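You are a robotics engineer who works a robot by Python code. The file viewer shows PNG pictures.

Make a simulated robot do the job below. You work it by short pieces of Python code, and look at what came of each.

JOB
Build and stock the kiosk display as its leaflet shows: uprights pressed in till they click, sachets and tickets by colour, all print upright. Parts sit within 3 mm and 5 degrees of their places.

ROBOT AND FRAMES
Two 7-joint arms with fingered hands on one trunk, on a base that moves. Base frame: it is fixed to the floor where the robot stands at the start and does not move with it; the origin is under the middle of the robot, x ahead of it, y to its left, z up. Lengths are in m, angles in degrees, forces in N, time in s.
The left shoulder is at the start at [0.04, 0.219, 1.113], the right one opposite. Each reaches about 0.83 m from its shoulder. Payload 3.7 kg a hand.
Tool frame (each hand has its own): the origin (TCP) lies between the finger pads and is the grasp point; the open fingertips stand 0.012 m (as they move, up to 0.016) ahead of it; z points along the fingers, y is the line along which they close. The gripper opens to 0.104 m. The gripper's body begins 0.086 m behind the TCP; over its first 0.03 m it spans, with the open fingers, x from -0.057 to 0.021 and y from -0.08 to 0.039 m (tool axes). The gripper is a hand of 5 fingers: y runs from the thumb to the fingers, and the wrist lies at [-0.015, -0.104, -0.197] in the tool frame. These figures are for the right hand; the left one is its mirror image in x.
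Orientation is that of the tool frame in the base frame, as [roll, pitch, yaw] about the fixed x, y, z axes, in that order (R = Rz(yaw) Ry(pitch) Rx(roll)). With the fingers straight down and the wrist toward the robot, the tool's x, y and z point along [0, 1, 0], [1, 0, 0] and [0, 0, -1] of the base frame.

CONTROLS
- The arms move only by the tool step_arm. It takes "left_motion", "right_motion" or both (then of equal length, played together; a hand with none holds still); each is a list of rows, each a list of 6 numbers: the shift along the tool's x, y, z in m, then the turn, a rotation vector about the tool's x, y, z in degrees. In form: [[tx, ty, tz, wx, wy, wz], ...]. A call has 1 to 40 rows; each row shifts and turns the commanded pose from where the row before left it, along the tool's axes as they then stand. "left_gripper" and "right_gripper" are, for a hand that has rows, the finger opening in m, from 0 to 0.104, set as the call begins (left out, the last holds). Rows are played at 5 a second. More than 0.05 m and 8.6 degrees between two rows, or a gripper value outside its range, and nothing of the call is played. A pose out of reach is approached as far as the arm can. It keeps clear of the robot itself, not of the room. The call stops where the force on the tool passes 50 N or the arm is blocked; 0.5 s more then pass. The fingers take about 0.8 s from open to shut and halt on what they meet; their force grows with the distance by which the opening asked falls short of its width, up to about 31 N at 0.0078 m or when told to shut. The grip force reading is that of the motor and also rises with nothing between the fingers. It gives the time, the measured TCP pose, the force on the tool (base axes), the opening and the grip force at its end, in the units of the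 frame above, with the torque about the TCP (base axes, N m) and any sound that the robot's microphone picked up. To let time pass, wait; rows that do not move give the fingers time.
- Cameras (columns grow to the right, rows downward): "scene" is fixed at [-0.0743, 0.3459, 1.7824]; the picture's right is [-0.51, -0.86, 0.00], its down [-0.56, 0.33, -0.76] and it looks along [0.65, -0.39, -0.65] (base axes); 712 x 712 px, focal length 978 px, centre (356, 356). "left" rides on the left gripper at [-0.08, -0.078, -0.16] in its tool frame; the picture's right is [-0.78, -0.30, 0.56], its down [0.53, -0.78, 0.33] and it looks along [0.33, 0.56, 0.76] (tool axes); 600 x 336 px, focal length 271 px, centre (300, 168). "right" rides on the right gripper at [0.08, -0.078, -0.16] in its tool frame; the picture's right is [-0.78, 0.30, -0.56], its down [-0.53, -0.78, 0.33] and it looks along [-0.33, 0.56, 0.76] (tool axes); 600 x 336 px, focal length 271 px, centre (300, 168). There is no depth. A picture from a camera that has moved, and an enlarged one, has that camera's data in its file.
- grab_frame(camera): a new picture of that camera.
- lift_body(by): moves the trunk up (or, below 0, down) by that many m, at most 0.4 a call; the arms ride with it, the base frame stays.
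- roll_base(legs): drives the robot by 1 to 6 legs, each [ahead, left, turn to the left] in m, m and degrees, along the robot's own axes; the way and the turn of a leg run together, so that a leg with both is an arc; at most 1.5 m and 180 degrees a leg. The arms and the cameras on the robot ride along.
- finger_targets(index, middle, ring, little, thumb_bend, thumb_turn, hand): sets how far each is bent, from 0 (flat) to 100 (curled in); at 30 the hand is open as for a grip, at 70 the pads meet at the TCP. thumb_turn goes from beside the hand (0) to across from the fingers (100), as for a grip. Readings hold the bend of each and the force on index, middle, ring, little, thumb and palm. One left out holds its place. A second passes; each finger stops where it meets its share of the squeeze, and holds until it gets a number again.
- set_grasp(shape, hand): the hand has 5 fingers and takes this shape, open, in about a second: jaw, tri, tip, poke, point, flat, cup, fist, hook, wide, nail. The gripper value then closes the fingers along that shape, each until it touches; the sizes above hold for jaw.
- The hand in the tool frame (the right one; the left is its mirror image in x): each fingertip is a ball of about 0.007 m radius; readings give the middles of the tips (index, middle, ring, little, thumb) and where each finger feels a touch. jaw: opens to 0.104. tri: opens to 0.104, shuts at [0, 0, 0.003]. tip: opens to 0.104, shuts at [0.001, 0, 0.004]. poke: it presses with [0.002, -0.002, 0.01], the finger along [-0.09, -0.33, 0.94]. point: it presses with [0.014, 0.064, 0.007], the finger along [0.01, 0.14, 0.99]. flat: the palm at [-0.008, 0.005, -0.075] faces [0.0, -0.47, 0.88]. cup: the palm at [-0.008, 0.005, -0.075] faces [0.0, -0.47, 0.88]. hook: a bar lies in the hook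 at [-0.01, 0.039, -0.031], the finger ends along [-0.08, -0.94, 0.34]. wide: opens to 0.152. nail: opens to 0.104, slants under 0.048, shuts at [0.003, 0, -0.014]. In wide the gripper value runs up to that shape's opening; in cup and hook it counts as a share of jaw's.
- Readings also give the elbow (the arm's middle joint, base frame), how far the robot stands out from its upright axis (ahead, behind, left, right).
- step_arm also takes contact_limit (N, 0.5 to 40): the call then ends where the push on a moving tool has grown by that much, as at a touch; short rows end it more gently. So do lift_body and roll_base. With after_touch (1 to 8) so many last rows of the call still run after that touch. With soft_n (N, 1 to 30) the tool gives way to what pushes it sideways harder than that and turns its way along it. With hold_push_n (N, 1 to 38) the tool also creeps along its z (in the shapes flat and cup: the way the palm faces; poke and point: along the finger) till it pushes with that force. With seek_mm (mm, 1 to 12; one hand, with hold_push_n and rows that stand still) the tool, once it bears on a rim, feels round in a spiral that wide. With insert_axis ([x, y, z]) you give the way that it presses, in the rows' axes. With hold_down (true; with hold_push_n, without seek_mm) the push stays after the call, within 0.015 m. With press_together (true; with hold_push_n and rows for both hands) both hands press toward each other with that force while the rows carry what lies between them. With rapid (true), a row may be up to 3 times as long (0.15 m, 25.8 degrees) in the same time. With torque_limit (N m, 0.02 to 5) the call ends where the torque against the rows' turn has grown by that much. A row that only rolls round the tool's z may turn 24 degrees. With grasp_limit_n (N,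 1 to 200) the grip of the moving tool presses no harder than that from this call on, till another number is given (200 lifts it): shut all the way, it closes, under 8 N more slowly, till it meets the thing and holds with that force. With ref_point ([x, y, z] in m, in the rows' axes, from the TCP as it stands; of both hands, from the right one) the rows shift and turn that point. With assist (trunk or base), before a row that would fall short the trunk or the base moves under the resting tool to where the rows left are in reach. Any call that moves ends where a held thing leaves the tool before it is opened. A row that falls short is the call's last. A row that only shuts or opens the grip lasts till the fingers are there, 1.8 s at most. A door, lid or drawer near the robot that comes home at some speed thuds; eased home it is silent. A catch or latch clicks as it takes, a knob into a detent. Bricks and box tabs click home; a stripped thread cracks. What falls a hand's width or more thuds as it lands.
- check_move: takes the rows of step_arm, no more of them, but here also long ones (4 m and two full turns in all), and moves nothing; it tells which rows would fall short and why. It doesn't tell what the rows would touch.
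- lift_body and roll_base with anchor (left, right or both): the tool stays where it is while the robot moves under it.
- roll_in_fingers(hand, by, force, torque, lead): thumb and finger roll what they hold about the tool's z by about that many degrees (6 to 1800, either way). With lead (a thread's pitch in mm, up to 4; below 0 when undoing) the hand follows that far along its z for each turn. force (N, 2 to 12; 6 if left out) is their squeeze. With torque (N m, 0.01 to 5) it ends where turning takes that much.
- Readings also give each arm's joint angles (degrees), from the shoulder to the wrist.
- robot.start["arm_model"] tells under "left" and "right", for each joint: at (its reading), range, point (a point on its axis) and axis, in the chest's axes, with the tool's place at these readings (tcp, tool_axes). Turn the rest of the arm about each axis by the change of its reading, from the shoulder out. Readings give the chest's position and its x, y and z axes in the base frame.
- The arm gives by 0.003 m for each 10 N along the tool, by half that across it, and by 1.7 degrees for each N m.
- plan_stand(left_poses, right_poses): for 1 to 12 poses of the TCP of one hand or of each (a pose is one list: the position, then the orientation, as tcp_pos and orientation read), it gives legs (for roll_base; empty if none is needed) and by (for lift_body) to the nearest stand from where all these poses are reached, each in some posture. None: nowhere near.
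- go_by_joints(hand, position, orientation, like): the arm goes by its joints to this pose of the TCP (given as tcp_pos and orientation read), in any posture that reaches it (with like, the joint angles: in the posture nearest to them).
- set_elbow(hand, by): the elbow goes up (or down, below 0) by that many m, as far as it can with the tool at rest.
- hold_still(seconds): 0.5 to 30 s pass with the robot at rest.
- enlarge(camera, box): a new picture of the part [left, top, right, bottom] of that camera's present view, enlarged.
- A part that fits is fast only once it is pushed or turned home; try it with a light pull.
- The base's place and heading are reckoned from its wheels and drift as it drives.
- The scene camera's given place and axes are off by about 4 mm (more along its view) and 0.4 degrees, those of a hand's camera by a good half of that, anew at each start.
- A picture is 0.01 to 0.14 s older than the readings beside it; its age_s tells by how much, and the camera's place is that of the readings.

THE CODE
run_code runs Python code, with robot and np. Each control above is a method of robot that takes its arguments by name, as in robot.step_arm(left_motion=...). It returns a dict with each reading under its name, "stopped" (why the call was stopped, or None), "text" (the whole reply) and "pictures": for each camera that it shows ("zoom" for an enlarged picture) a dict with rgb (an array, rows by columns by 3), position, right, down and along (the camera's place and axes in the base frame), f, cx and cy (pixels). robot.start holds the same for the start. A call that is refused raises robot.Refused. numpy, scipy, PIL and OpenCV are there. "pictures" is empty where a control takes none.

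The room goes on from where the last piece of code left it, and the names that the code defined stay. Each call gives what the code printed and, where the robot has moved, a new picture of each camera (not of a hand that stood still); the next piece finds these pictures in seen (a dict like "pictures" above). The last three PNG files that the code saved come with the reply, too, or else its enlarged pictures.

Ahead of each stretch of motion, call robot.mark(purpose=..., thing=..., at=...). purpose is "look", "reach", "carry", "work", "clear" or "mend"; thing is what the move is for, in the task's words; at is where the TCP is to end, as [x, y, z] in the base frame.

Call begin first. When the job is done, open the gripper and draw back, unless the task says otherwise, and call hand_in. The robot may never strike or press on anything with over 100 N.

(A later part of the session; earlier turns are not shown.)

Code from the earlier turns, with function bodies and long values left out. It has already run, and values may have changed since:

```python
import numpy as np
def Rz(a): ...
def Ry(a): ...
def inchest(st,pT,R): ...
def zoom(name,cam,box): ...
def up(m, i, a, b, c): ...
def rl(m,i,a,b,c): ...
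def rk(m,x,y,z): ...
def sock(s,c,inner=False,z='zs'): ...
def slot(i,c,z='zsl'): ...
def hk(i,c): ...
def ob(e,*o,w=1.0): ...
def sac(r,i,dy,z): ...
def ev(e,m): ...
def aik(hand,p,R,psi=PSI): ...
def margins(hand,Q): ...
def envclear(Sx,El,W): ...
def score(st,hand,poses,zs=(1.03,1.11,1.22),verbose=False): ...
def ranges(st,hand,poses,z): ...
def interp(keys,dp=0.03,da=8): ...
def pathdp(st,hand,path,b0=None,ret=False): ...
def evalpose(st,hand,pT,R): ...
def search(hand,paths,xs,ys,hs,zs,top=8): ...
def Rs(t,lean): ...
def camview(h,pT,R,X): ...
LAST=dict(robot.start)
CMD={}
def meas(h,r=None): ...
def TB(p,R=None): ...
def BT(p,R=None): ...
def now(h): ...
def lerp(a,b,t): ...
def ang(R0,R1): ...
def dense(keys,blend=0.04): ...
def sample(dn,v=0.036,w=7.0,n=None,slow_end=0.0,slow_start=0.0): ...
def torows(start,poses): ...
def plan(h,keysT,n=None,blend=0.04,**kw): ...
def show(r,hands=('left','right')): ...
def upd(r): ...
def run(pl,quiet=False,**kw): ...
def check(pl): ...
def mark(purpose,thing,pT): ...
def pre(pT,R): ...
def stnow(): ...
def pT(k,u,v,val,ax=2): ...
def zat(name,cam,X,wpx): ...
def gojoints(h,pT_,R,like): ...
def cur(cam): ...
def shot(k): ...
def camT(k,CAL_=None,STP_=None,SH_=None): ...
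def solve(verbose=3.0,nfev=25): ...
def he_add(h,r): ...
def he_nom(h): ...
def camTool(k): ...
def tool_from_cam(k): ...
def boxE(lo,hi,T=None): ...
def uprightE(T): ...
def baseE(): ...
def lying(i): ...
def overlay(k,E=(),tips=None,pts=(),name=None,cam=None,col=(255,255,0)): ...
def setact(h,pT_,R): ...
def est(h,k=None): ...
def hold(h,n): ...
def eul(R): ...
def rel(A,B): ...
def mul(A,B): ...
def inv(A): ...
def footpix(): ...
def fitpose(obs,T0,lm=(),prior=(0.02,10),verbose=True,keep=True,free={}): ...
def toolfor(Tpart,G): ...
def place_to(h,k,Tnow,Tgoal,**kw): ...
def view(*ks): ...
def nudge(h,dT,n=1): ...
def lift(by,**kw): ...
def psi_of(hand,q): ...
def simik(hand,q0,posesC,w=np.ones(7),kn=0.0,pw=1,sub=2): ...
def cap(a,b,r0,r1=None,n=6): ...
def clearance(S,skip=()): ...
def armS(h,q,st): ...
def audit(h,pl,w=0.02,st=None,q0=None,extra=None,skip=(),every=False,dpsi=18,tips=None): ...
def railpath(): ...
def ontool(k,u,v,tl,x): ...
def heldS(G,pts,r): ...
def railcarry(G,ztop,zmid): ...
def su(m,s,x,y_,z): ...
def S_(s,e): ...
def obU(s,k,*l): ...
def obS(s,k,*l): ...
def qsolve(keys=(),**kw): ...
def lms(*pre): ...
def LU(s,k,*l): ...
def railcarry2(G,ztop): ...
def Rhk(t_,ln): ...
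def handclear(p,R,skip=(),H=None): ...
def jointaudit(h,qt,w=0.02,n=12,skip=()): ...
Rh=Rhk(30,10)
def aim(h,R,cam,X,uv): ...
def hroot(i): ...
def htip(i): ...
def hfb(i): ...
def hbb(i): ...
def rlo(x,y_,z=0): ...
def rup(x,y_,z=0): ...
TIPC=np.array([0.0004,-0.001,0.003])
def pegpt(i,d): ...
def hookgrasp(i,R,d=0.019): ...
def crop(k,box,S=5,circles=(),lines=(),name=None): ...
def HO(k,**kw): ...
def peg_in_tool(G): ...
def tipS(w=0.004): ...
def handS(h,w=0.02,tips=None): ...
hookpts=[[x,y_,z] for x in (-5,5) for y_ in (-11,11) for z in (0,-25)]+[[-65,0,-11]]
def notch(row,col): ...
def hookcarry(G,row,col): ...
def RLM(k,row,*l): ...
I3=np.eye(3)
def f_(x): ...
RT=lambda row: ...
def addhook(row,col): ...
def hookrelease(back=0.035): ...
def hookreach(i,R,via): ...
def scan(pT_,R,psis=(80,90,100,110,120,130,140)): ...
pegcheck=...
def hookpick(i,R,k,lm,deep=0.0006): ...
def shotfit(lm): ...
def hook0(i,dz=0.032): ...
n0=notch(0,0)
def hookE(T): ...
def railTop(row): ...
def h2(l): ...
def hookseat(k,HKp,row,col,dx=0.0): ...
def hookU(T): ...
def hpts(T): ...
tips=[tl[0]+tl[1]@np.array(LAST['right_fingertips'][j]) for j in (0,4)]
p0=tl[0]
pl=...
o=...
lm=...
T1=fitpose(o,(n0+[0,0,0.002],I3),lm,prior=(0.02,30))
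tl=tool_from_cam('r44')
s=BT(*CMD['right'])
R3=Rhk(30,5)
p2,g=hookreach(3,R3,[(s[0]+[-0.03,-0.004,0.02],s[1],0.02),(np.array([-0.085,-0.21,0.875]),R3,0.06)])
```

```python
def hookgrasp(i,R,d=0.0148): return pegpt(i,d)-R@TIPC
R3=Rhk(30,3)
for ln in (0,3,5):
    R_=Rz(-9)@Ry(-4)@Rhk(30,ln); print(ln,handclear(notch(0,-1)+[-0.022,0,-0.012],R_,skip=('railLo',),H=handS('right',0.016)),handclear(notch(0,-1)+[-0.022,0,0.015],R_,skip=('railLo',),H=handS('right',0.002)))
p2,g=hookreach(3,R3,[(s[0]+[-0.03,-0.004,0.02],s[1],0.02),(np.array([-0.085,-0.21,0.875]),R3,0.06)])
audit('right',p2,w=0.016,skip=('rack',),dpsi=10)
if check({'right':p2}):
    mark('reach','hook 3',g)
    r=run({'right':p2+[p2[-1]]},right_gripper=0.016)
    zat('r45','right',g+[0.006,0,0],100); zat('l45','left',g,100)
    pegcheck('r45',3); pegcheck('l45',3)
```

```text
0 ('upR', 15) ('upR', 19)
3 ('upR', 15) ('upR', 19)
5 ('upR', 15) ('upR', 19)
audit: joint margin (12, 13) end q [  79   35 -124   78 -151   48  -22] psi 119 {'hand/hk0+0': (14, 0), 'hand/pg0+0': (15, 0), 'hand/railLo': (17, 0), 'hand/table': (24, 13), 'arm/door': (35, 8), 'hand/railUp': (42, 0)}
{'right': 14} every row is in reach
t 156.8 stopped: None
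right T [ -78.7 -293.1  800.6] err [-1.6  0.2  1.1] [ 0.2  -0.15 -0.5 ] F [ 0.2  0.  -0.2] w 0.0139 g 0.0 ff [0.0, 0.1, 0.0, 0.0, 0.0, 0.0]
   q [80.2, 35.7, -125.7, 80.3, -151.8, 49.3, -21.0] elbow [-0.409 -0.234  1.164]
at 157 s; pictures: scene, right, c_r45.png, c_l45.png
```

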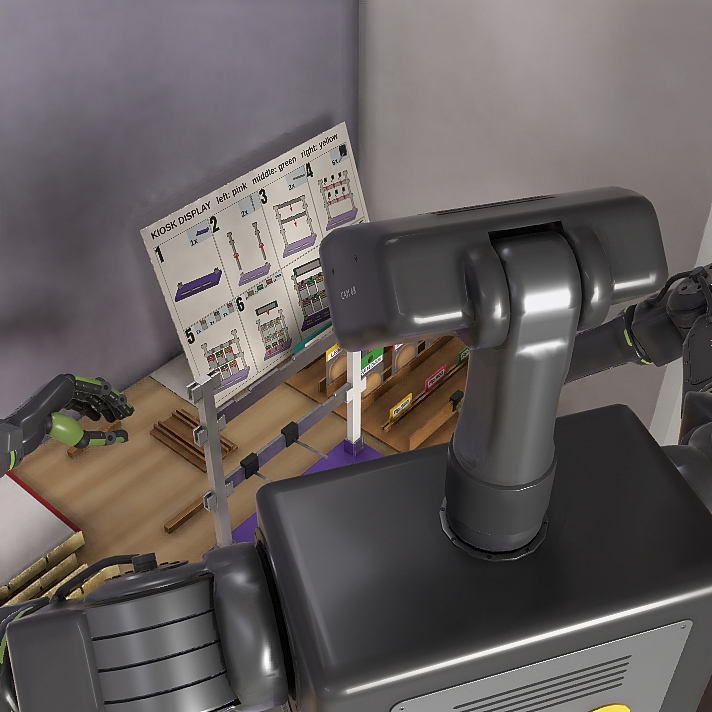

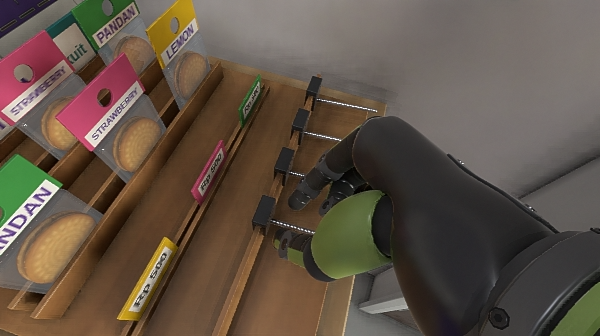

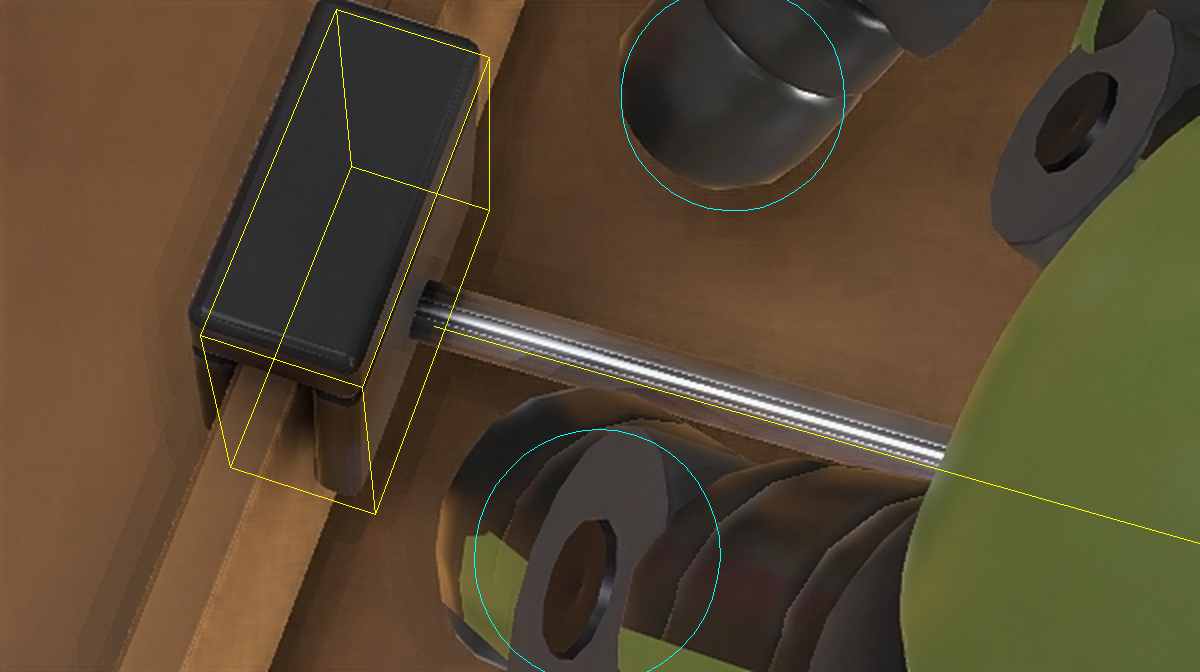

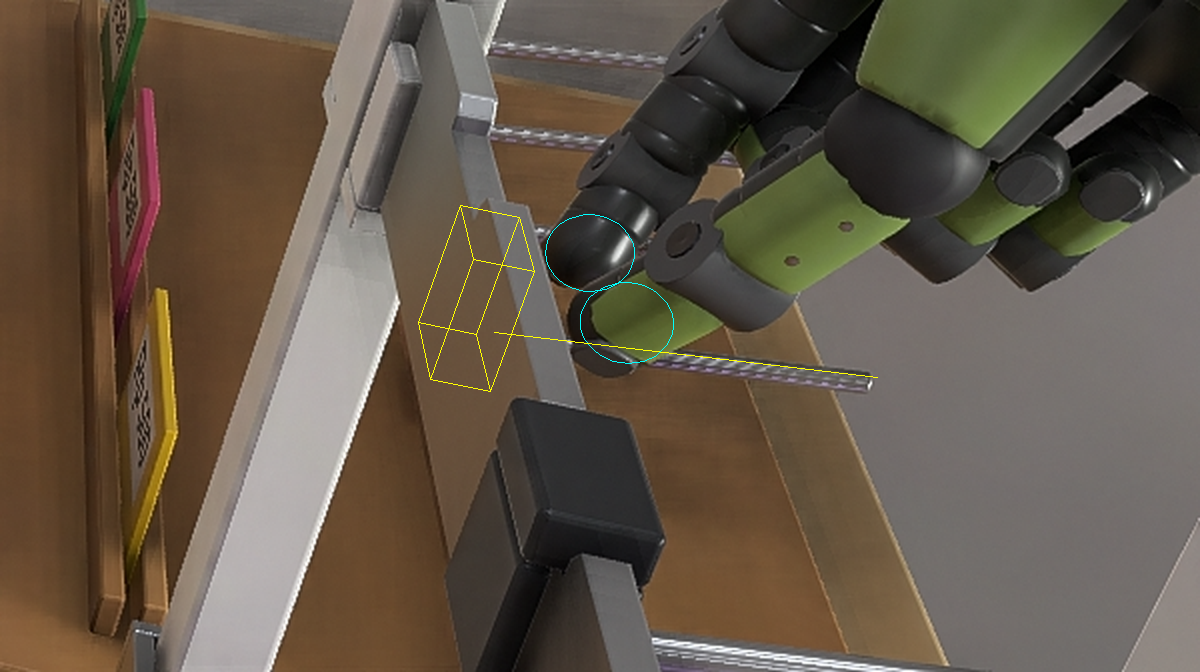

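```python
lm=h2([('r45',hk(3,'FR'),481,41),('r45',hk(3,'FL'),354,371),('r45',hk(3,'BL'),190,316),('r45',hroot(3),426,310),('r45',hfb(3),364,499)])
g=hookpick(3,R3,'r45',lm)
if g is not None and LAST['right_finger forces'][0]>1.5:
    mark('carry','hook 3',notch(0,-1)+[-0.022,0,-0.01])
    pr=plan('right',[(g+[0,0,0.032],R3)],v=0.008)
    r=run({'right':pr+[pr[-1]]})
    zoom('r46','right',[225,178,335,240]); zat('l46','left',g+[-0.01,0,0.032],100); zat('s46','scene',g+[0.01,0,0.035],70)
```

```text
shotfit rms 1.0 {'right': ([0.5, 0.9, 0.2], [-0.04, 0.0, 0.03])}
cam [ -77.8059 -293.0175  800.2097] read [ -78.6716 -293.0865  800.6   ]
t 159.9 stopped: None
right T [ -77.3 -293.5  787.1] err [-0.6 -0.3 -0.9] [-0.06 -0.14  0.15] F [-0.   0.9  0.7] w 0.0009 g 5.9 ff [5.7, 0.0, 0.0, 0.1, 5.4, 0.1]
   q [78.4, 34.8, -125.5, 77.9, -152.9, 47.9, -20.6] elbow [-0.403 -0.236  1.16 ]
right_touch [[0.002, 0.0018, 0.0049], None, None, None, [0.0003, -0.0026, 0.0022]]
t 161.4 stopped: None
right T [ -76.  -294.   819.5] err [ 0.7 -0.7 -0.5] [-0.06 -0.24  0.15] F [-0.  -1.   0.4] w 0.0009 g 5.4 ff [5.4, 0.1, 0.1, 0.1, 5.3, 0.0]
   q [82.9, 36.7, -126.2, 82.6, -150.2, 49.9, -22.4] elbow [-0.41  -0.239  1.182]
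right_touch [[0.0022, 0.0022, 0.0028], None, None, None, [0.001, -0.0018, 0.0031]]
at 161 s; pictures: scene, right, 460_zoom.png, 462_zoom.png, 464_zoom.png
```

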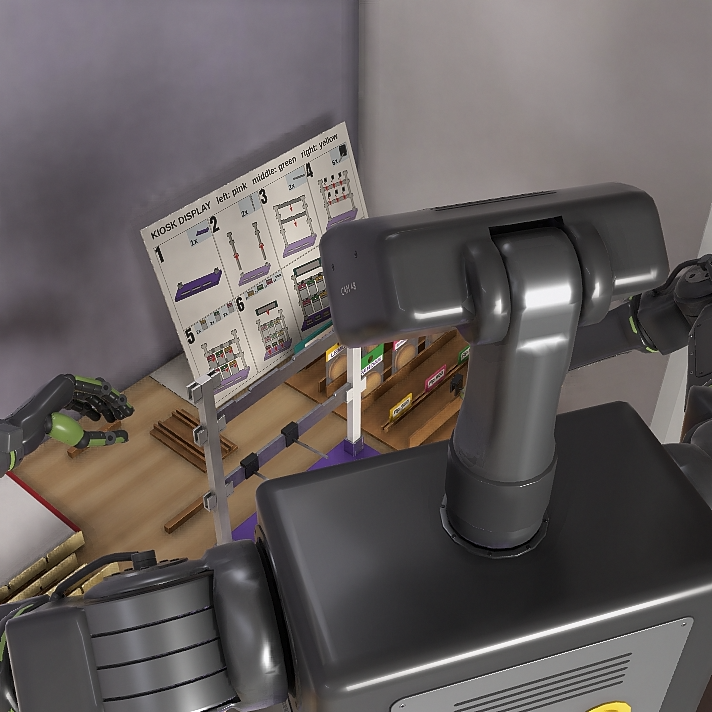

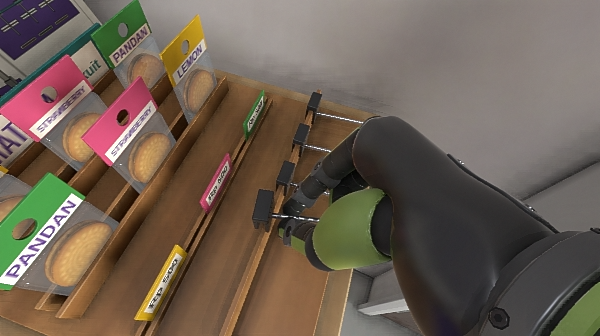

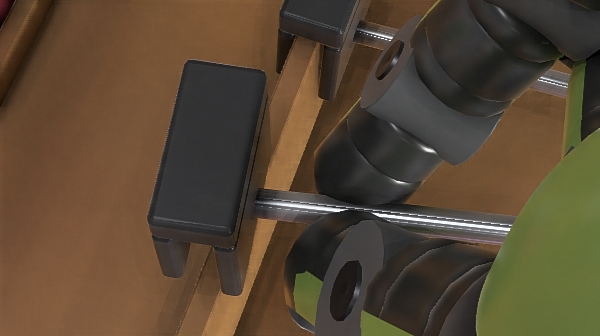

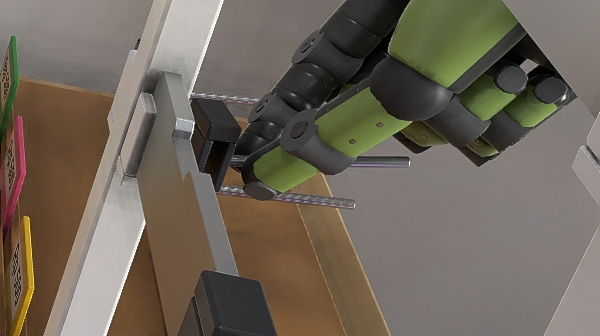

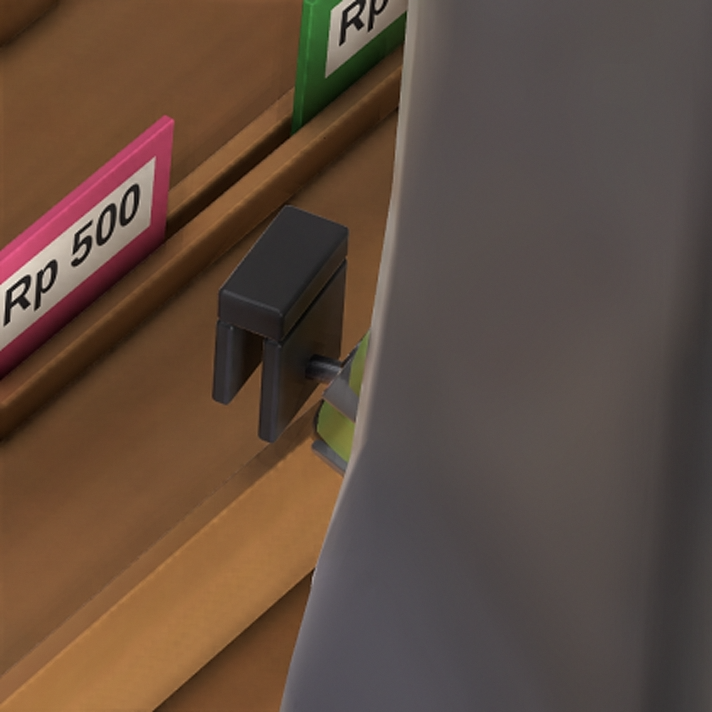

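```python
o=HO('r46',BR=(185,58),FR=(268,69),FL=(232,231),BL=(147,220),fb=(242,297),bb=(163,276),root=(257,204))+HO('s46',BR=(287,204),FR=(349,228),FL=(283,314),BL=(219,291),fb=(272,444),bb=(213,401),root=(311,367))+HO('l46',tip=(409,161),FL=(241,128),FR=(222,101),BR=(191,97),BL=(209,125),fb=(219,193))
lm=[('l46',htip(4),354,205),('r46',hfb(4),333,101),('r46',hroot(4),358,33),('r46',hk(4,'FL'),343,27),('r46',hk(4,'BL'),280,10)]
HKp=fitpose(o,hook0(3),lm)
tl=tool_from_cam('r46'); G=rel(tl,HKp); print(peg_in_tool(G))
setact('right',*lerp(now('right'),tl,0.7))
def hookcarry(G,row,col,vy=0.05):
    hov=toolfor((notch(row,col)+[-0.0005,0,0.028],np.eye(3)),G); s=BT(*CMD['right'])
    zc=hov[0][2]+0.004; v1=(np.array([-0.085,min(max(s[0][1]+vy,-0.24),hov[0][1]-0.02),s[0][2]+(zc-s[0][2])*0.65]),lerp(s,hov,0.4)[1],0.06)
    v2=(hov[0]+[-0.04,-0.012,0.004],hov[1],0.03)
    return plan('right',[v1,v2,hov],slow_end=0.05,v=0.03,slow_start=0.02),hov
pr,hov=hookcarry(G,0,-1); audit('right',pr,w=0.002,extra=heldS(G,hookpts,0.0005),skip=('rack',),dpsi=10); ok=check({'right':pr}); print(eul(hov[1]@R3.T))
```

```text
fit p [ -54.7 -290.3  836.3] eul [-0.47  1.31  9.51] rms 1.5 sd [0.16 0.24 0.27] [0.34 0.28 0.31] {}
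    ('r46', 'rk(m,hx+-1*hd,hy-3*hp+1*hw,hz)', 343, 27) [-1.7  4.9]
(np.float64(0.014297721246838454), array([ 0.0023,  0.0013, -0.0025]))
audit: joint margin (14, 0) end q [  87   13 -112   96 -134   89   -7] psi 114 {'held/railLo': (1, 11), 'hand/railLo': (11, 12), 'held/upR': (17, 10), 'hand/upR': (20, 12), 'arm/door': (34, 2), 'hand/railUp': (34, 12)}
{'right': 13} every row is in reach
[ 0.76 -1.5  -9.42]
at 161 s; pictures: scene
```

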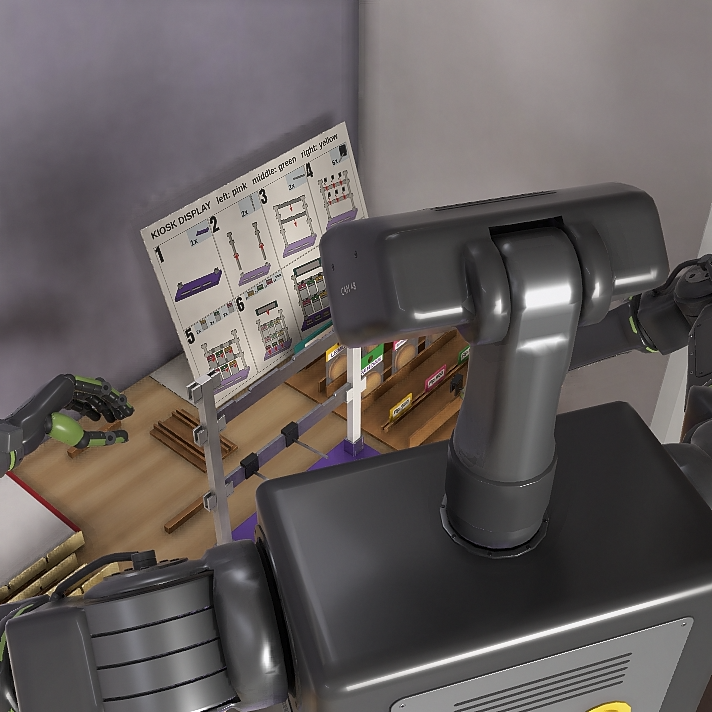

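```python
mark('carry','hook 3',hov[0])
r=run({'right':pr+[pr[-1]]})
n0=notch(0,-1); c0=n0+[0,0,0.012]
zat('r47','right',c0+[-0.005,0,0.004],110); zat('l47','left',c0+[-0.005,0,0],80)
Th=mul(tool_from_cam('r47'),G); print(Th[0],eul(Th[1]))
def railTop(row):
    T=RT(row); E=[]
    for x in (-2,2):
        pts=[(-115,0)]+sum([[(c-14,0),(c-12,-4.2),(c+12,-4.2),(c+14,0)] for c in (-72,0,72)],[])+[(115,0)]
        Q=[T[0]+np.array([x,y_,z])/1000 for y_,z in pts]; E+=list(zip(Q[:-1],Q[1:]))
    return E
for k in ('r47','l47'): crop(k,(0,0,600,336),2,lines=hookE(Th)+railTop(0))
```

```text
t 164.4 stopped: None
right T [-22.2 -69.7 924.3] err [-0.1  2.2 -1.1] [-0.04  0.25  0.01] F [ 0.   0.6 -0.3] w 0.0007 g 2.9 ff [3.1, 0.0, 0.1, 0.0, 3.0, 0.0]
   q [89.8, 13.0, -113.7, 97.7, -132.3, 89.6, -7.1] elbow [-0.299 -0.164  1.208]
right_touch [[0.0019, 0.0021, 0.0036], None, None, None, [0.0012, -0.002, 0.0031]]
[-0.0006 -0.0705  0.9436] [0.09 0.4  0.11]
at 164 s; pictures: scene, right, c_r47.png, c_l47.png
```

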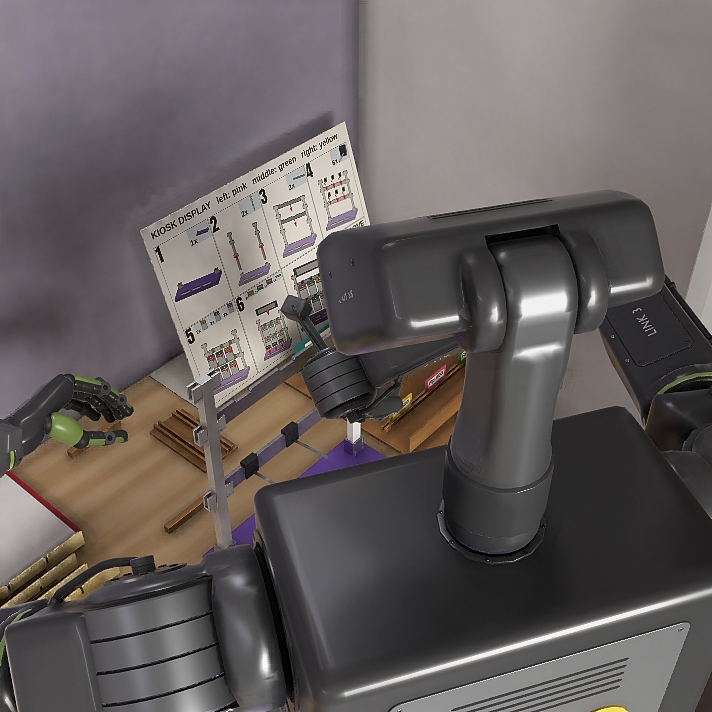

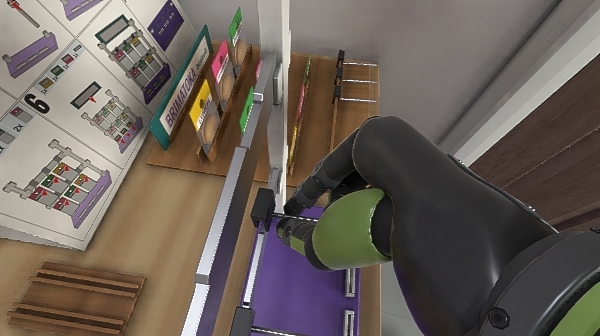

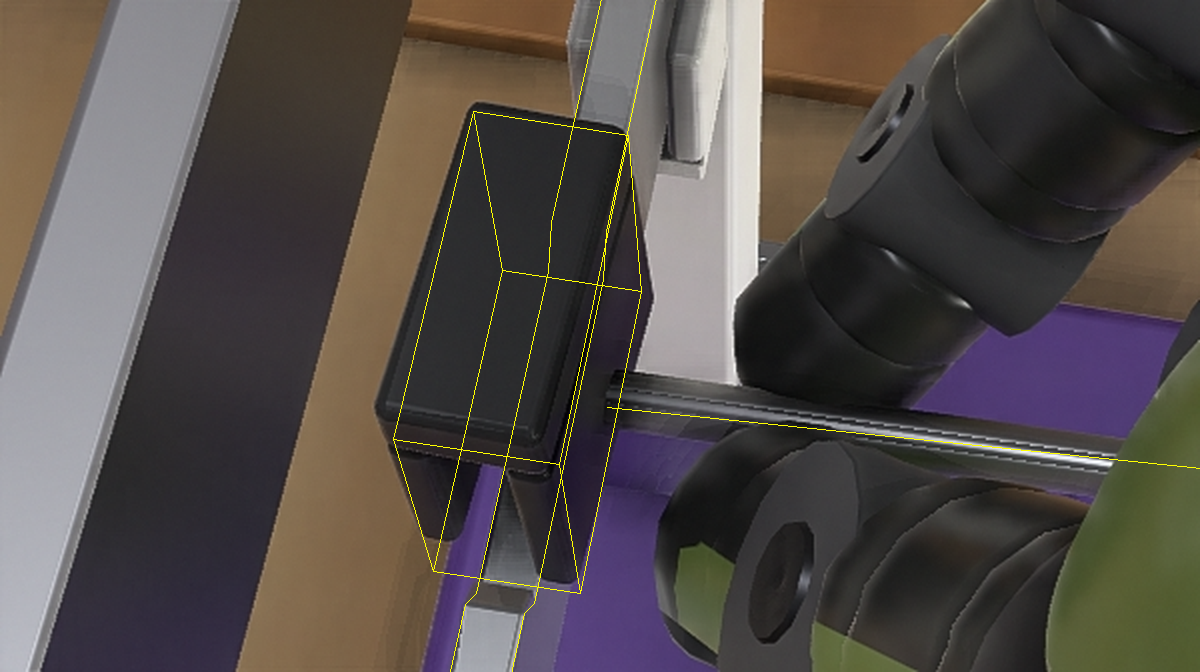

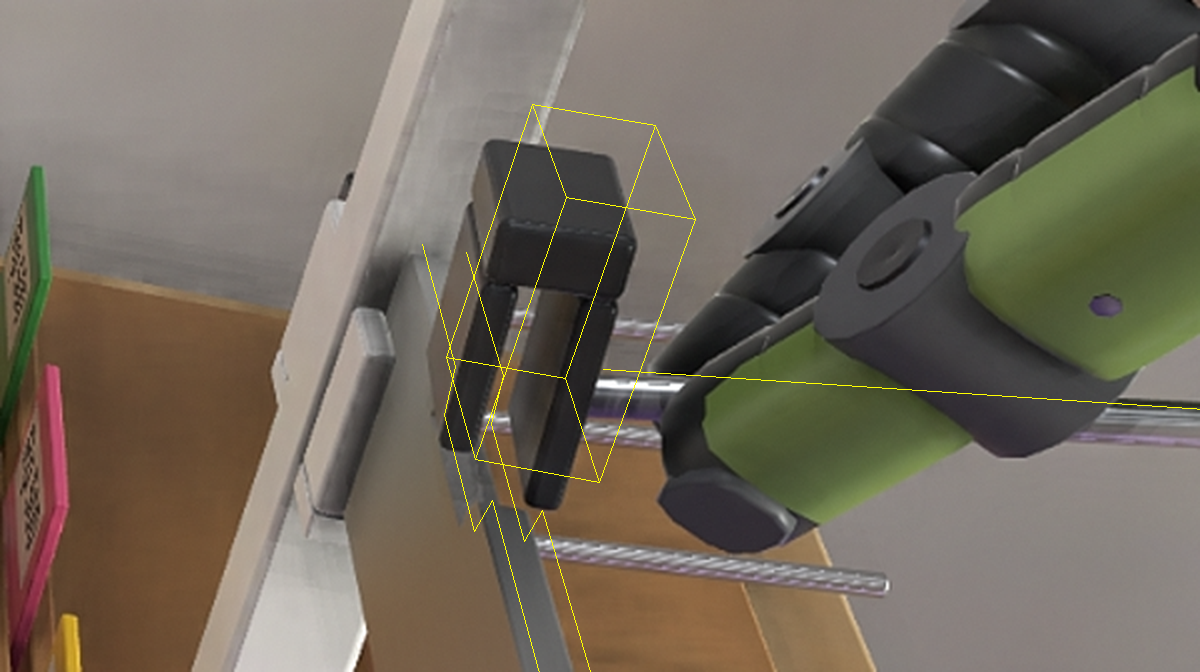

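```python
o=h2(HO('r47',BR=(473,100),FR=(627,127),FL=(540,443),BL=(375,410),fb=(577,586),bb=(426,539),root=(614,397),fbr=(655,297))+HO('l47',BR=(487,139),FR=(612,152),FL=(638,238),BL=(503,221),fb=(559,512),bb=(439,448)))
lm=h2(RLM('r47',0,(2,-58,465,606),(-2,-58,519,614))+RLM('l47',0,(2,-58,480,504),(-2,-58,526,510),(2,-115,413,254))+[('l47',htip(4),889,584)])
HKp=fitpose(o,Th,lm); print(n0)
def hookstage(k,HKp,row,col):
    tl=tool_from_cam(k); setact('right',*tl); G=rel(tl,HKp); n0=notch(row,col)
    keys=[(-0.6,24.0),(-0.5,21.0),(0.0,19.0),(0.4,18.3)]
    pl=[TB(*toolfor((n0+[x/1000,0,z/1000],I3),G)) for x,z in keys]
    return [lerp(CMD['right'],pl[0],0.55)]+pl,G
pl,G=hookstage('r47',HKp,0,-1)
mark('carry','hook 3',BT(pl[-1][0])+[0,0,-0.016])
r=run({'right':pl},contact_limit=3.5)
zat('r48','right',n0+[-0.005,0,0.006],80); zat('l48','left',n0+[0,0,0.004],70)
Th=mul(tool_from_cam('r48'),G); print(Th[0],eul(Th[1]))
for k in ('r48','l48'): crop(k,(0,0,600,336),2)
```

```text
fit p [  0.9 -73.1 939.8] eul [ 1.66  3.51 -3.12] rms 1.4 sd [0.13 0.21 0.22] [0.33 0.31 0.33] {}
[ 0.     -0.0727  0.9155]
t 165.8 stopped: None
right T [-22.1 -71.8 918.6] err [-0.3 -0.6  0.9] [0.08 0.01 0.05] F [-0.4 -0.5 -0.7] w 0.0007 g 3.0 ff [3.0, 0.0, 0.0, 0.0, 3.0, 0.0]
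   q [89.1, 14.1, -116.3, 100.3, -138.6, 87.8, -4.6] elbow [-0.302 -0.169  1.208]
right_touch [[0.0022, 0.002, 0.004], None, None, None, [0.0019, -0.002, 0.0033]]
[ 0.0003 -0.0722  0.935 ] [ 0.07 -0.03  0.02]
at 166 s; pictures: scene, right, c_r48.png, c_l48.png
```

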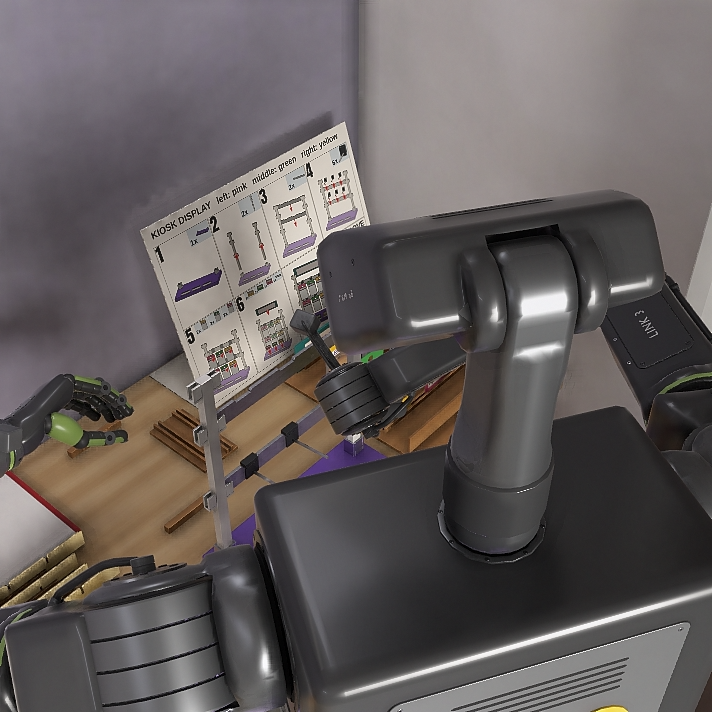

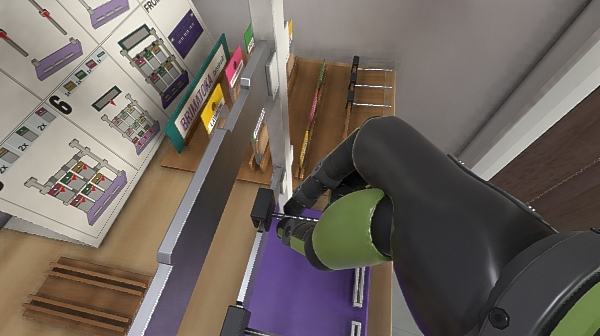

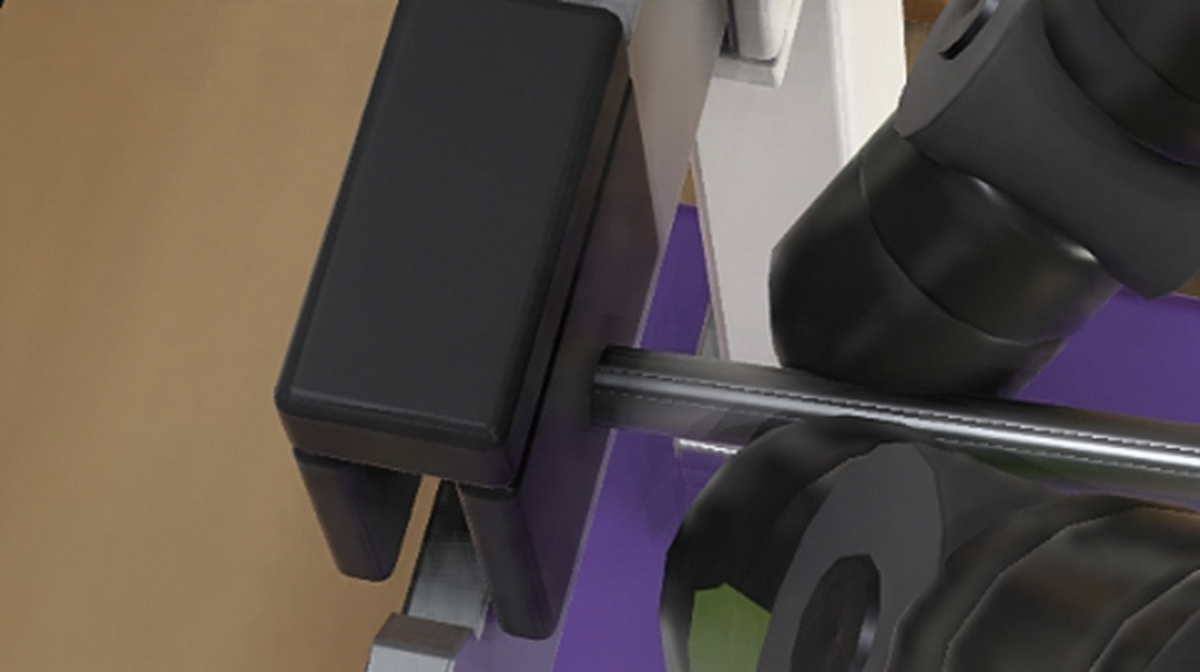

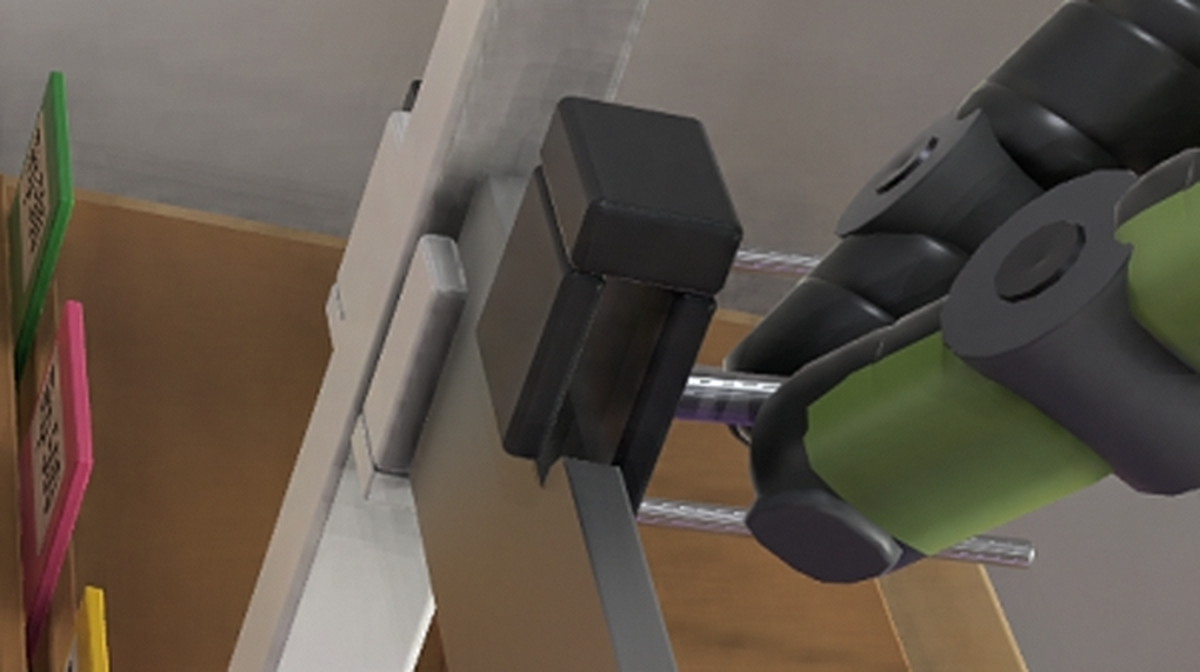

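```python
def hookdown(k,dz,dx=0.0,dy=0.0):
    tl=tool_from_cam(k); setact('right',*tl)
    return [TB(tl[0]+np.array([dx*min(1,f*4),dy*min(1,f*4),-dz*f])/1000,tl[1]) for f in (0.1,0.3,0.58,0.84,1.0)]
pl=hookdown('r48',17.0)
mark('carry','hook 3',BT(pl[-1][0]))
r=run({'right':pl},contact_limit=3.5)
zat('r49','right',n0+[-0.008,0,-0.004],100); zat('l49','left',n0+[-0.005,0,-0.004],80)
```

```text
t 167.2 stopped: None
right T [-23.3 -71.6 900.9] err [-1.4 -0.9 -1. ] [0.01 0.03 0.04] F [-0.8  0.5  0.4] w 0.0002 g 3.1 ff [3.2, 0.0, 0.1, 0.0, 3.0, 0.1]
   q [87.1, 13.4, -117.4, 98.7, -140.3, 86.9, -3.7] elbow [-0.301 -0.164  1.195]
right_touch [[-0.0001, 0.0019, 0.0033], None, None, None, [0.0009, -0.0021, 0.0026]]
at 167 s; pictures: scene, right, 482_zoom.png, 484_zoom.png
```

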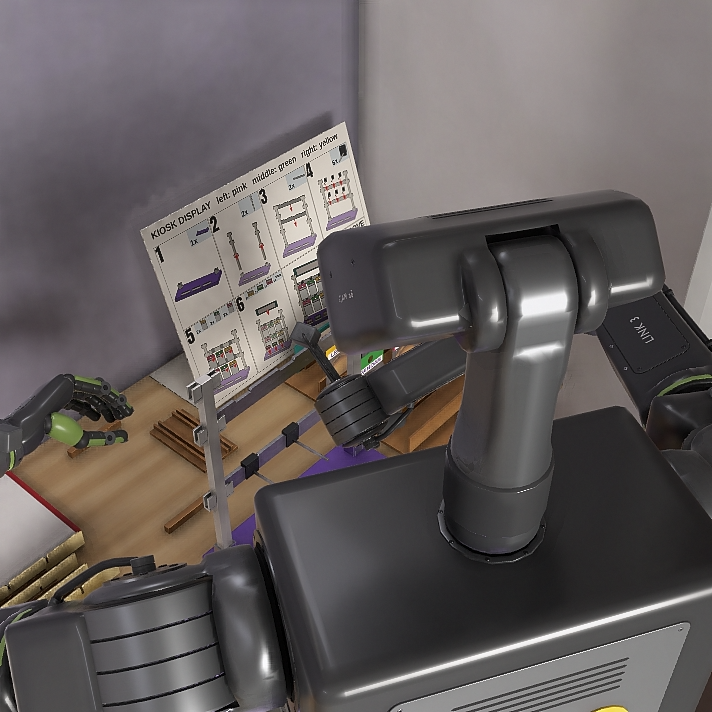

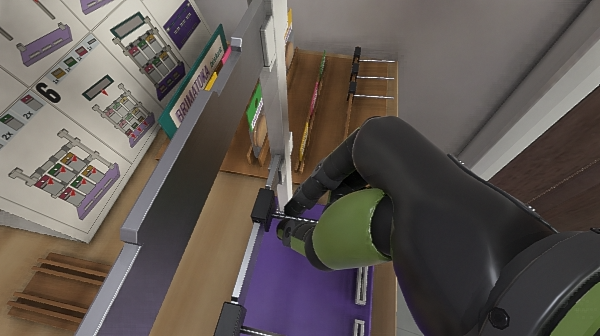

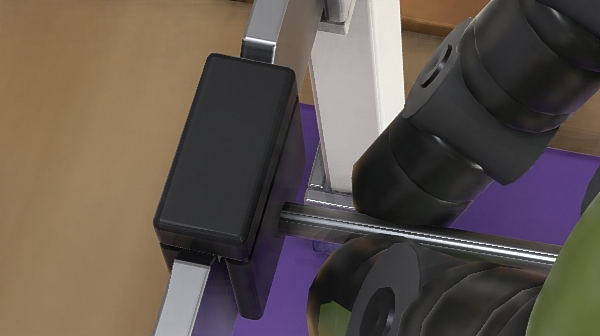

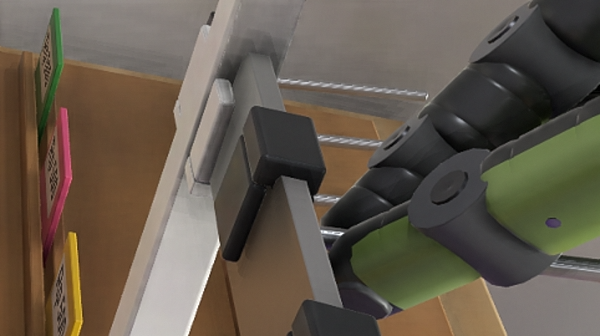

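```python
o=HO('r49',BR=(209,52),FR=(296,68),FL=(246,241),BL=(153,224),fb=(259,321),root=(283,217))+HO('l49',BR=(253,105),FR=(311,117),FL=(326,168),BL=(264,153),bb=(222,258))
lm=RLM('r49',0,(2,-58,174,260),(-2,-58,209,266),(2,-86,244,37),(-2,-86,276,42))+RLM('l49',0,(2,-58,282,176),(-2,-58,307,181),(2,-115,246,55))+[('l49',htip(6),427,97)]
T1=fitpose(o,(n0+[0,0,0.002],I3),lm); print(n0)
addhook(0,-1)
# upper row: clearances and joint margins for candidate hand attitudes
st=stnow()
for t_,ln in [(25,0),(20,0),(25,5),(30,0),(30,10)]:
    R_=Rz(-11)@Ry(-4)@Rhk(t_,ln)
    for col in (1,0,-1):
        p_=notch(1,col)+[-0.022,0,0.012]; r_=aik('right',*inchest(st,p_,R_),np.radians([95,105,115]))
        print(t_,ln,col,handclear(p_-[0,0,0.026],R_,skip=('railUp',),H=handS('right',0.016)),[[int(x) for x in r_[0][j,np.argmax(margins('right',r_[0][j]))]] for j in (1,)],[round(margins('right',r_[0][j]).max()) for j in range(3)])
```

```text
fit p [ -0.2 -72.2 917.6] eul [-0.04 -1.67 -0.49] rms 1.5 sd [0.1  0.16 0.22] [0.38 0.39 0.36] {}
    ('l49', '[2,ylo+-115,zlo+0]', 246, 55) [-0.6 -5.1]
[ 0.     -0.0727  0.9155]
25 0 1 ('upL', 12) [[89, -6, -93, 92, 54, -118, 170]] [-9, -3, 3]
25 0 0 ('upL', 58) [[90, 4, -94, 97, 53, -113, 165]] [-4, 2, 8]
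25 0 -1 ('upR', 16) [[92, 14, -96, 99, -128, 106, -20]] [3, 9, 15]
20 0 1 ('upL', 11) [[90, -7, -92, 89, 58, -117, 166]] [-9, -3, 4]
20 0 0 ('upL', 57) [[91, 3, -93, 93, 57, -113, 161]] [-4, 2, 8]
20 0 -1 ('upR', 16) [[93, 13, -96, 95, -124, 106, -25]] [2, 8, 15]
25 5 1 ('upL', 13) [[90, -3, -92, 95, -122, 113, -7]] [-5, 1, 8]
25 5 0 ('upL', 61) [[92, 7, -94, 99, -123, 108, -13]] [0, 6, 13]
25 5 -1 ('upR', 16) [[93, 17, -96, 100, -125, 101, -19]] [7, 13, 20]
30 0 1 ('upL', 13) [[88, -6, -94, 95, 50, -118, 174]] [-9, -3, 3]
30 0 0 ('upL', 59) [[89, 5, -95, 100, 48, -113, 169]] [-4, 2, 8]
30 0 -1 ('upR', 16) [[91, 15, -97, 102, -132, 105, -16]] [4, 9, 15]
30 10 1 ('upL', 14) [[90, 0, -93, 100, -124, 109, -1]] [-1, 5, 12]
30 10 0 ('upL', 66) [[92, 10, -94, 103, -125, 104, -7]] [5, 11, 18]
30 10 -1 ('upR', 16) [[94, 20, -97, 104, -126, 96, -14]] [12, 19, 25]
at 167 s; pictures: none, as the robot has not moved
```

```python
psis=(100,110,120)
for i,col,cands in [(4,1,[(30,10),(30,15),(30,20),(35,15)]),(5,0,[(30,5),(30,10),(30,15)]),(6,-1,[(25,-5),(25,0),(30,0),(30,-5),(35,-3)])]:
    for t_,ln in cands:
        R=Rhk(t_,ln); g_=hookgrasp(i,R); R_=Rz(-11)@Ry(-4)@R; p_=notch(1,col)+[-0.022,0,0.012]
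        r_=aik('right',*inchest(st,p_,R_),np.radians(psis)); r0=aik('right',*inchest(st,g_,R),np.radians(psis))
        cl=[min(clearance(armS('right',r0[0][j,0],st)).items(),key=lambda kv:kv[1]) for j in range(3)]
        print(i,(t_,ln),'pick',handclear(g_,R,skip=('rack','table'),H=handS('right',0.016)),[(k,round(v*1000)) for k,v in cl],[round(margins('right',r0[0][j,1])) for j in range(3)],'place',[round(margins('right',r_[0][j,1])) for j in range(3)])
```

```text
4 (30, 10) pick ('wall', 99) [('door', 46), ('door', 44), ('door', 45)] [22, 25, 22] place [2, 8, 15]
4 (30, 15) pick ('wall', 93) [('door', 44), ('door', 43), ('door', 45)] [33, 34, 22] place [6, 13, 20]
4 (30, 20) pick ('wall', 86) [('door', 35), ('door', 35), ('door', 38)] [45, 34, 22] place [11, 18, 26]
4 (35, 15) pick ('wall', 93) [('door', 43), ('door', 40), ('door', 41)] [26, 27, 22] place [6, 12, 19]
5 (30, 5) pick ('wall', 59) [('door', 39), ('door', 40), ('door', 42)] [20, 23, 23] place [3, 10, 16]
5 (30, 10) pick ('wall', 54) [('door', 31), ('door', 31), ('door', 34)] [32, 35, 23] place [8, 14, 21]
5 (30, 15) pick ('wall', 48) [('door', 23), ('door', 24), ('door', 26)] [45, 36, 24] place [13, 19, 27]
6 (25, -5) pick ('wall', 23) [('door', 43), ('door', 44), ('door', 46)] [14, 19, 23] place [2, 7, 14]
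6 (25, 0) pick ('wall', 18) [('door', 35), ('door', 37), ('door', 39)] [25, 31, 25] place [6, 12, 19]
6 (30, 0) pick ('wall', 18) [('door', 28), ('door', 29), ('door', 31)] [19, 22, 25] place [6, 12, 19]
6 (30, -5) pick ('wall', 23) [('door', 36), ('door', 37), ('door', 39)] [7, 10, 13] place [2, 8, 14]
6 (35, -3) pick ('wall', 21) [('door', 28), ('door', 29), ('door', 30)] [3, 5, 6] place [4, 9, 16]
at 167 s; pictures: none, as the robot has not moved
```

```python
def hookgrasp(i,R,d=0.016): return pegpt(i,d)-R@TIPC
R4=Rz(-10)@Rhk(30,17)
g_=hookgrasp(4,R4); r0=aik('right',*inchest(st,g_,R4),np.radians(psis)); print([round(margins('right',r0[0][j,1])) for j in range(3)],handclear(g_,R4,skip=('rack','table'),H=handS('right',0.016)))
setact('right',*lerp(now('right'),tool_from_cam('r49'),0.7))
pr,e=hookrelease(); audit('right',pr,w=0.016,skip=('pg0-1',),dpsi=10)
keep=CMD['right']; CMD['right']=pr[-1]
p2,g=hookreach(4,R4,[(np.array([-0.085,-0.13,0.92]),lerp((e[0],e[1]),(e[0],R4),0.25)[1],0.04),(np.array([-0.085,-0.30,0.86]),R4,0.05)])
CMD['right']=keep
audit('right',pr+p2,w=0.016,skip=('rack','pg0-1'),dpsi=10); ok=check({'right':pr+p2})
```

```text
[31, 34, 22] ('wall', 97)
audit: joint margin (24, 0) end q [  90   16 -116  106 -138   90   -2] psi 116 {'hand/hk0-1': (8, 0), 'hand/railLo': (10, 0), 'hand/upR': (16, 0), 'hand/pg0+0': (30, 0), 'hand/hk0+0': (34, 0), 'hand/railUp': (51, 0)}
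audit: joint margin (23, 8) end q [  78   37 -119   66 -125   38  -37] psi 115 {'hand/hk0-1': (8, 0), 'hand/railLo': (10, 0), 'hand/upR': (16, 0), 'hand/table': (20, 17), 'arm/door': (28, 12), 'hand/pg0+0': (30, 0)}
{'right': 18} every row is in reach
at 167 s; pictures: scene
```

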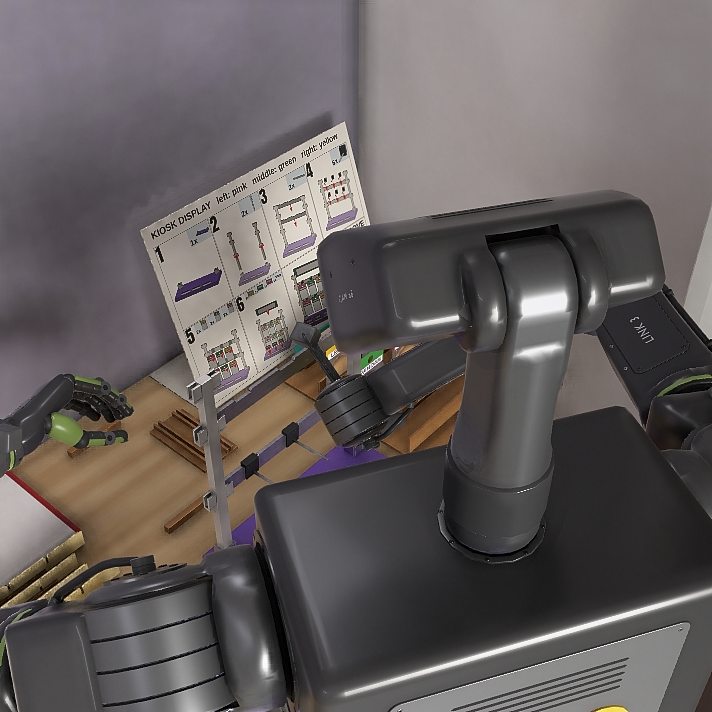

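```python
def rackclear(p,R,ids,w=0.016):
    H=handS('right',w); S=np.c_[p+H[:,:3]@R.T,H[:,3]]; out={}
    for i in ids:
        pts=np.array([pegpt(i,d) for d in np.linspace(0,0.06,25)]); out['peg%d'%i]=round((np.linalg.norm(S[:,None,:3]-pts[None],axis=2)-S[:,3:4]-0.002).min()*1000,1)
        c=hook0(i,0)[0]; lo=c+[-.005,-.011,-.025]; hi=c+[.005,.011,0]; out['clip%d'%i]=round((np.linalg.norm(np.maximum(0,np.maximum(lo-S[:,:3],S[:,:3]-hi)),axis=1)-S[:,3]).min()*1000,1)
    out['low']=round((S[:,2]-S[:,3]).min()*1000,1); return out
for nm,i,R in [('h2',2,Rh),('h3',3,R3),('17',4,R4),('12',4,Rz(-10)@Rhk(30,12)),('25/15',4,Rz(-10)@Rhk(25,15)),('20/15',4,Rz(-10)@Rhk(20,15))]:
    print(nm,rackclear(hookgrasp(i,R),R,(i,i+1)))
```

```text
h2 {'peg2': np.float64(5.0), 'clip2': np.float64(8.6), 'peg3': np.float64(12.3), 'clip3': np.float64(15.1), 'low': np.float64(776.0)}
h3 {'peg3': np.float64(5.0), 'clip3': np.float64(8.7), 'peg4': np.float64(15.2), 'clip4': np.float64(15.6), 'low': np.float64(777.9)}
17 {'peg4': np.float64(4.9), 'clip4': np.float64(7.1), 'peg5': np.float64(9.5), 'clip5': np.float64(18.3), 'low': np.float64(774.1)}
12 {'peg4': np.float64(4.9), 'clip4': np.float64(7.1), 'peg5': np.float64(12.2), 'clip5': np.float64(18.4), 'low': np.float64(775.4)}
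25/15 {'peg4': np.float64(4.9), 'clip4': np.float64(7.1), 'peg5': np.float64(10.7), 'clip5': np.float64(17.7), 'low': np.float64(774.5)}
20/15 {'peg4': np.float64(4.9), 'clip4': np.float64(7.1), 'peg5': np.float64(10.8), 'clip5': np.float64(16.6), 'low': np.float64(774.5)}
at 167 s; pictures: none, as the robot has not moved
```

```python
R4=Rz(-10)@Rhk(30,15)
mark('clear','hook 3',e[0])
r=run({'right':pr},right_gripper=0.016,quiet=True); print(r['stopped'])
zat('l50','left',n0+[-0.01,0,-0.005],100)
p2,g=hookreach(4,R4,[(np.array([-0.085,-0.13,0.915]),lerp((e[0],e[1]),(e[0],R4),0.2)[1],0.04),(np.array([-0.08,-0.29,0.855]),R4,0.05)])
audit('right',p2,w=0.016,skip=('rack',),dpsi=10)
if check({'right':p2}) and not r['stopped']:
    mark('reach','hook 4',g)
    r=run({'right':p2+[p2[-1]]})
    zat('r51','right',g+[0.008,0,0],110); zat('l51','left',g,100)
    pegcheck('r51',4); pegcheck('l51',4); view('l50')
```

```text
None
audit: joint margin (22, 2) end q [  78   36 -120   67 -129   39  -35] psi 116 {'hand/pg0-1': (10, 0), 'hand/table': (21, 11), 'arm/door': (31, 6), 'hand/hk0-1': (39, 0), 'hand/upR': (40, 0), 'hand/railLo': (42, 0)}
{'right': 12} every row is in reach
t 172.3 stopped: None
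right T [ -79.8 -340.2  802.1] err [-1.3 -1.8  2.7] [-0.31 -0.13  0.  ] F [-0.5 -0.2 -0.3] w 0.0151 g 0.0 ff [0.0, 0.0, 0.1, 0.1, 0.0, 0.0]
   q [79.5, 36.9, -121.9, 68.2, -130.2, 39.7, -33.1] elbow [-0.412 -0.238  1.169]
at 172 s; pictures: scene, right, c_r51.png, c_l51.png, v_l50.png
```

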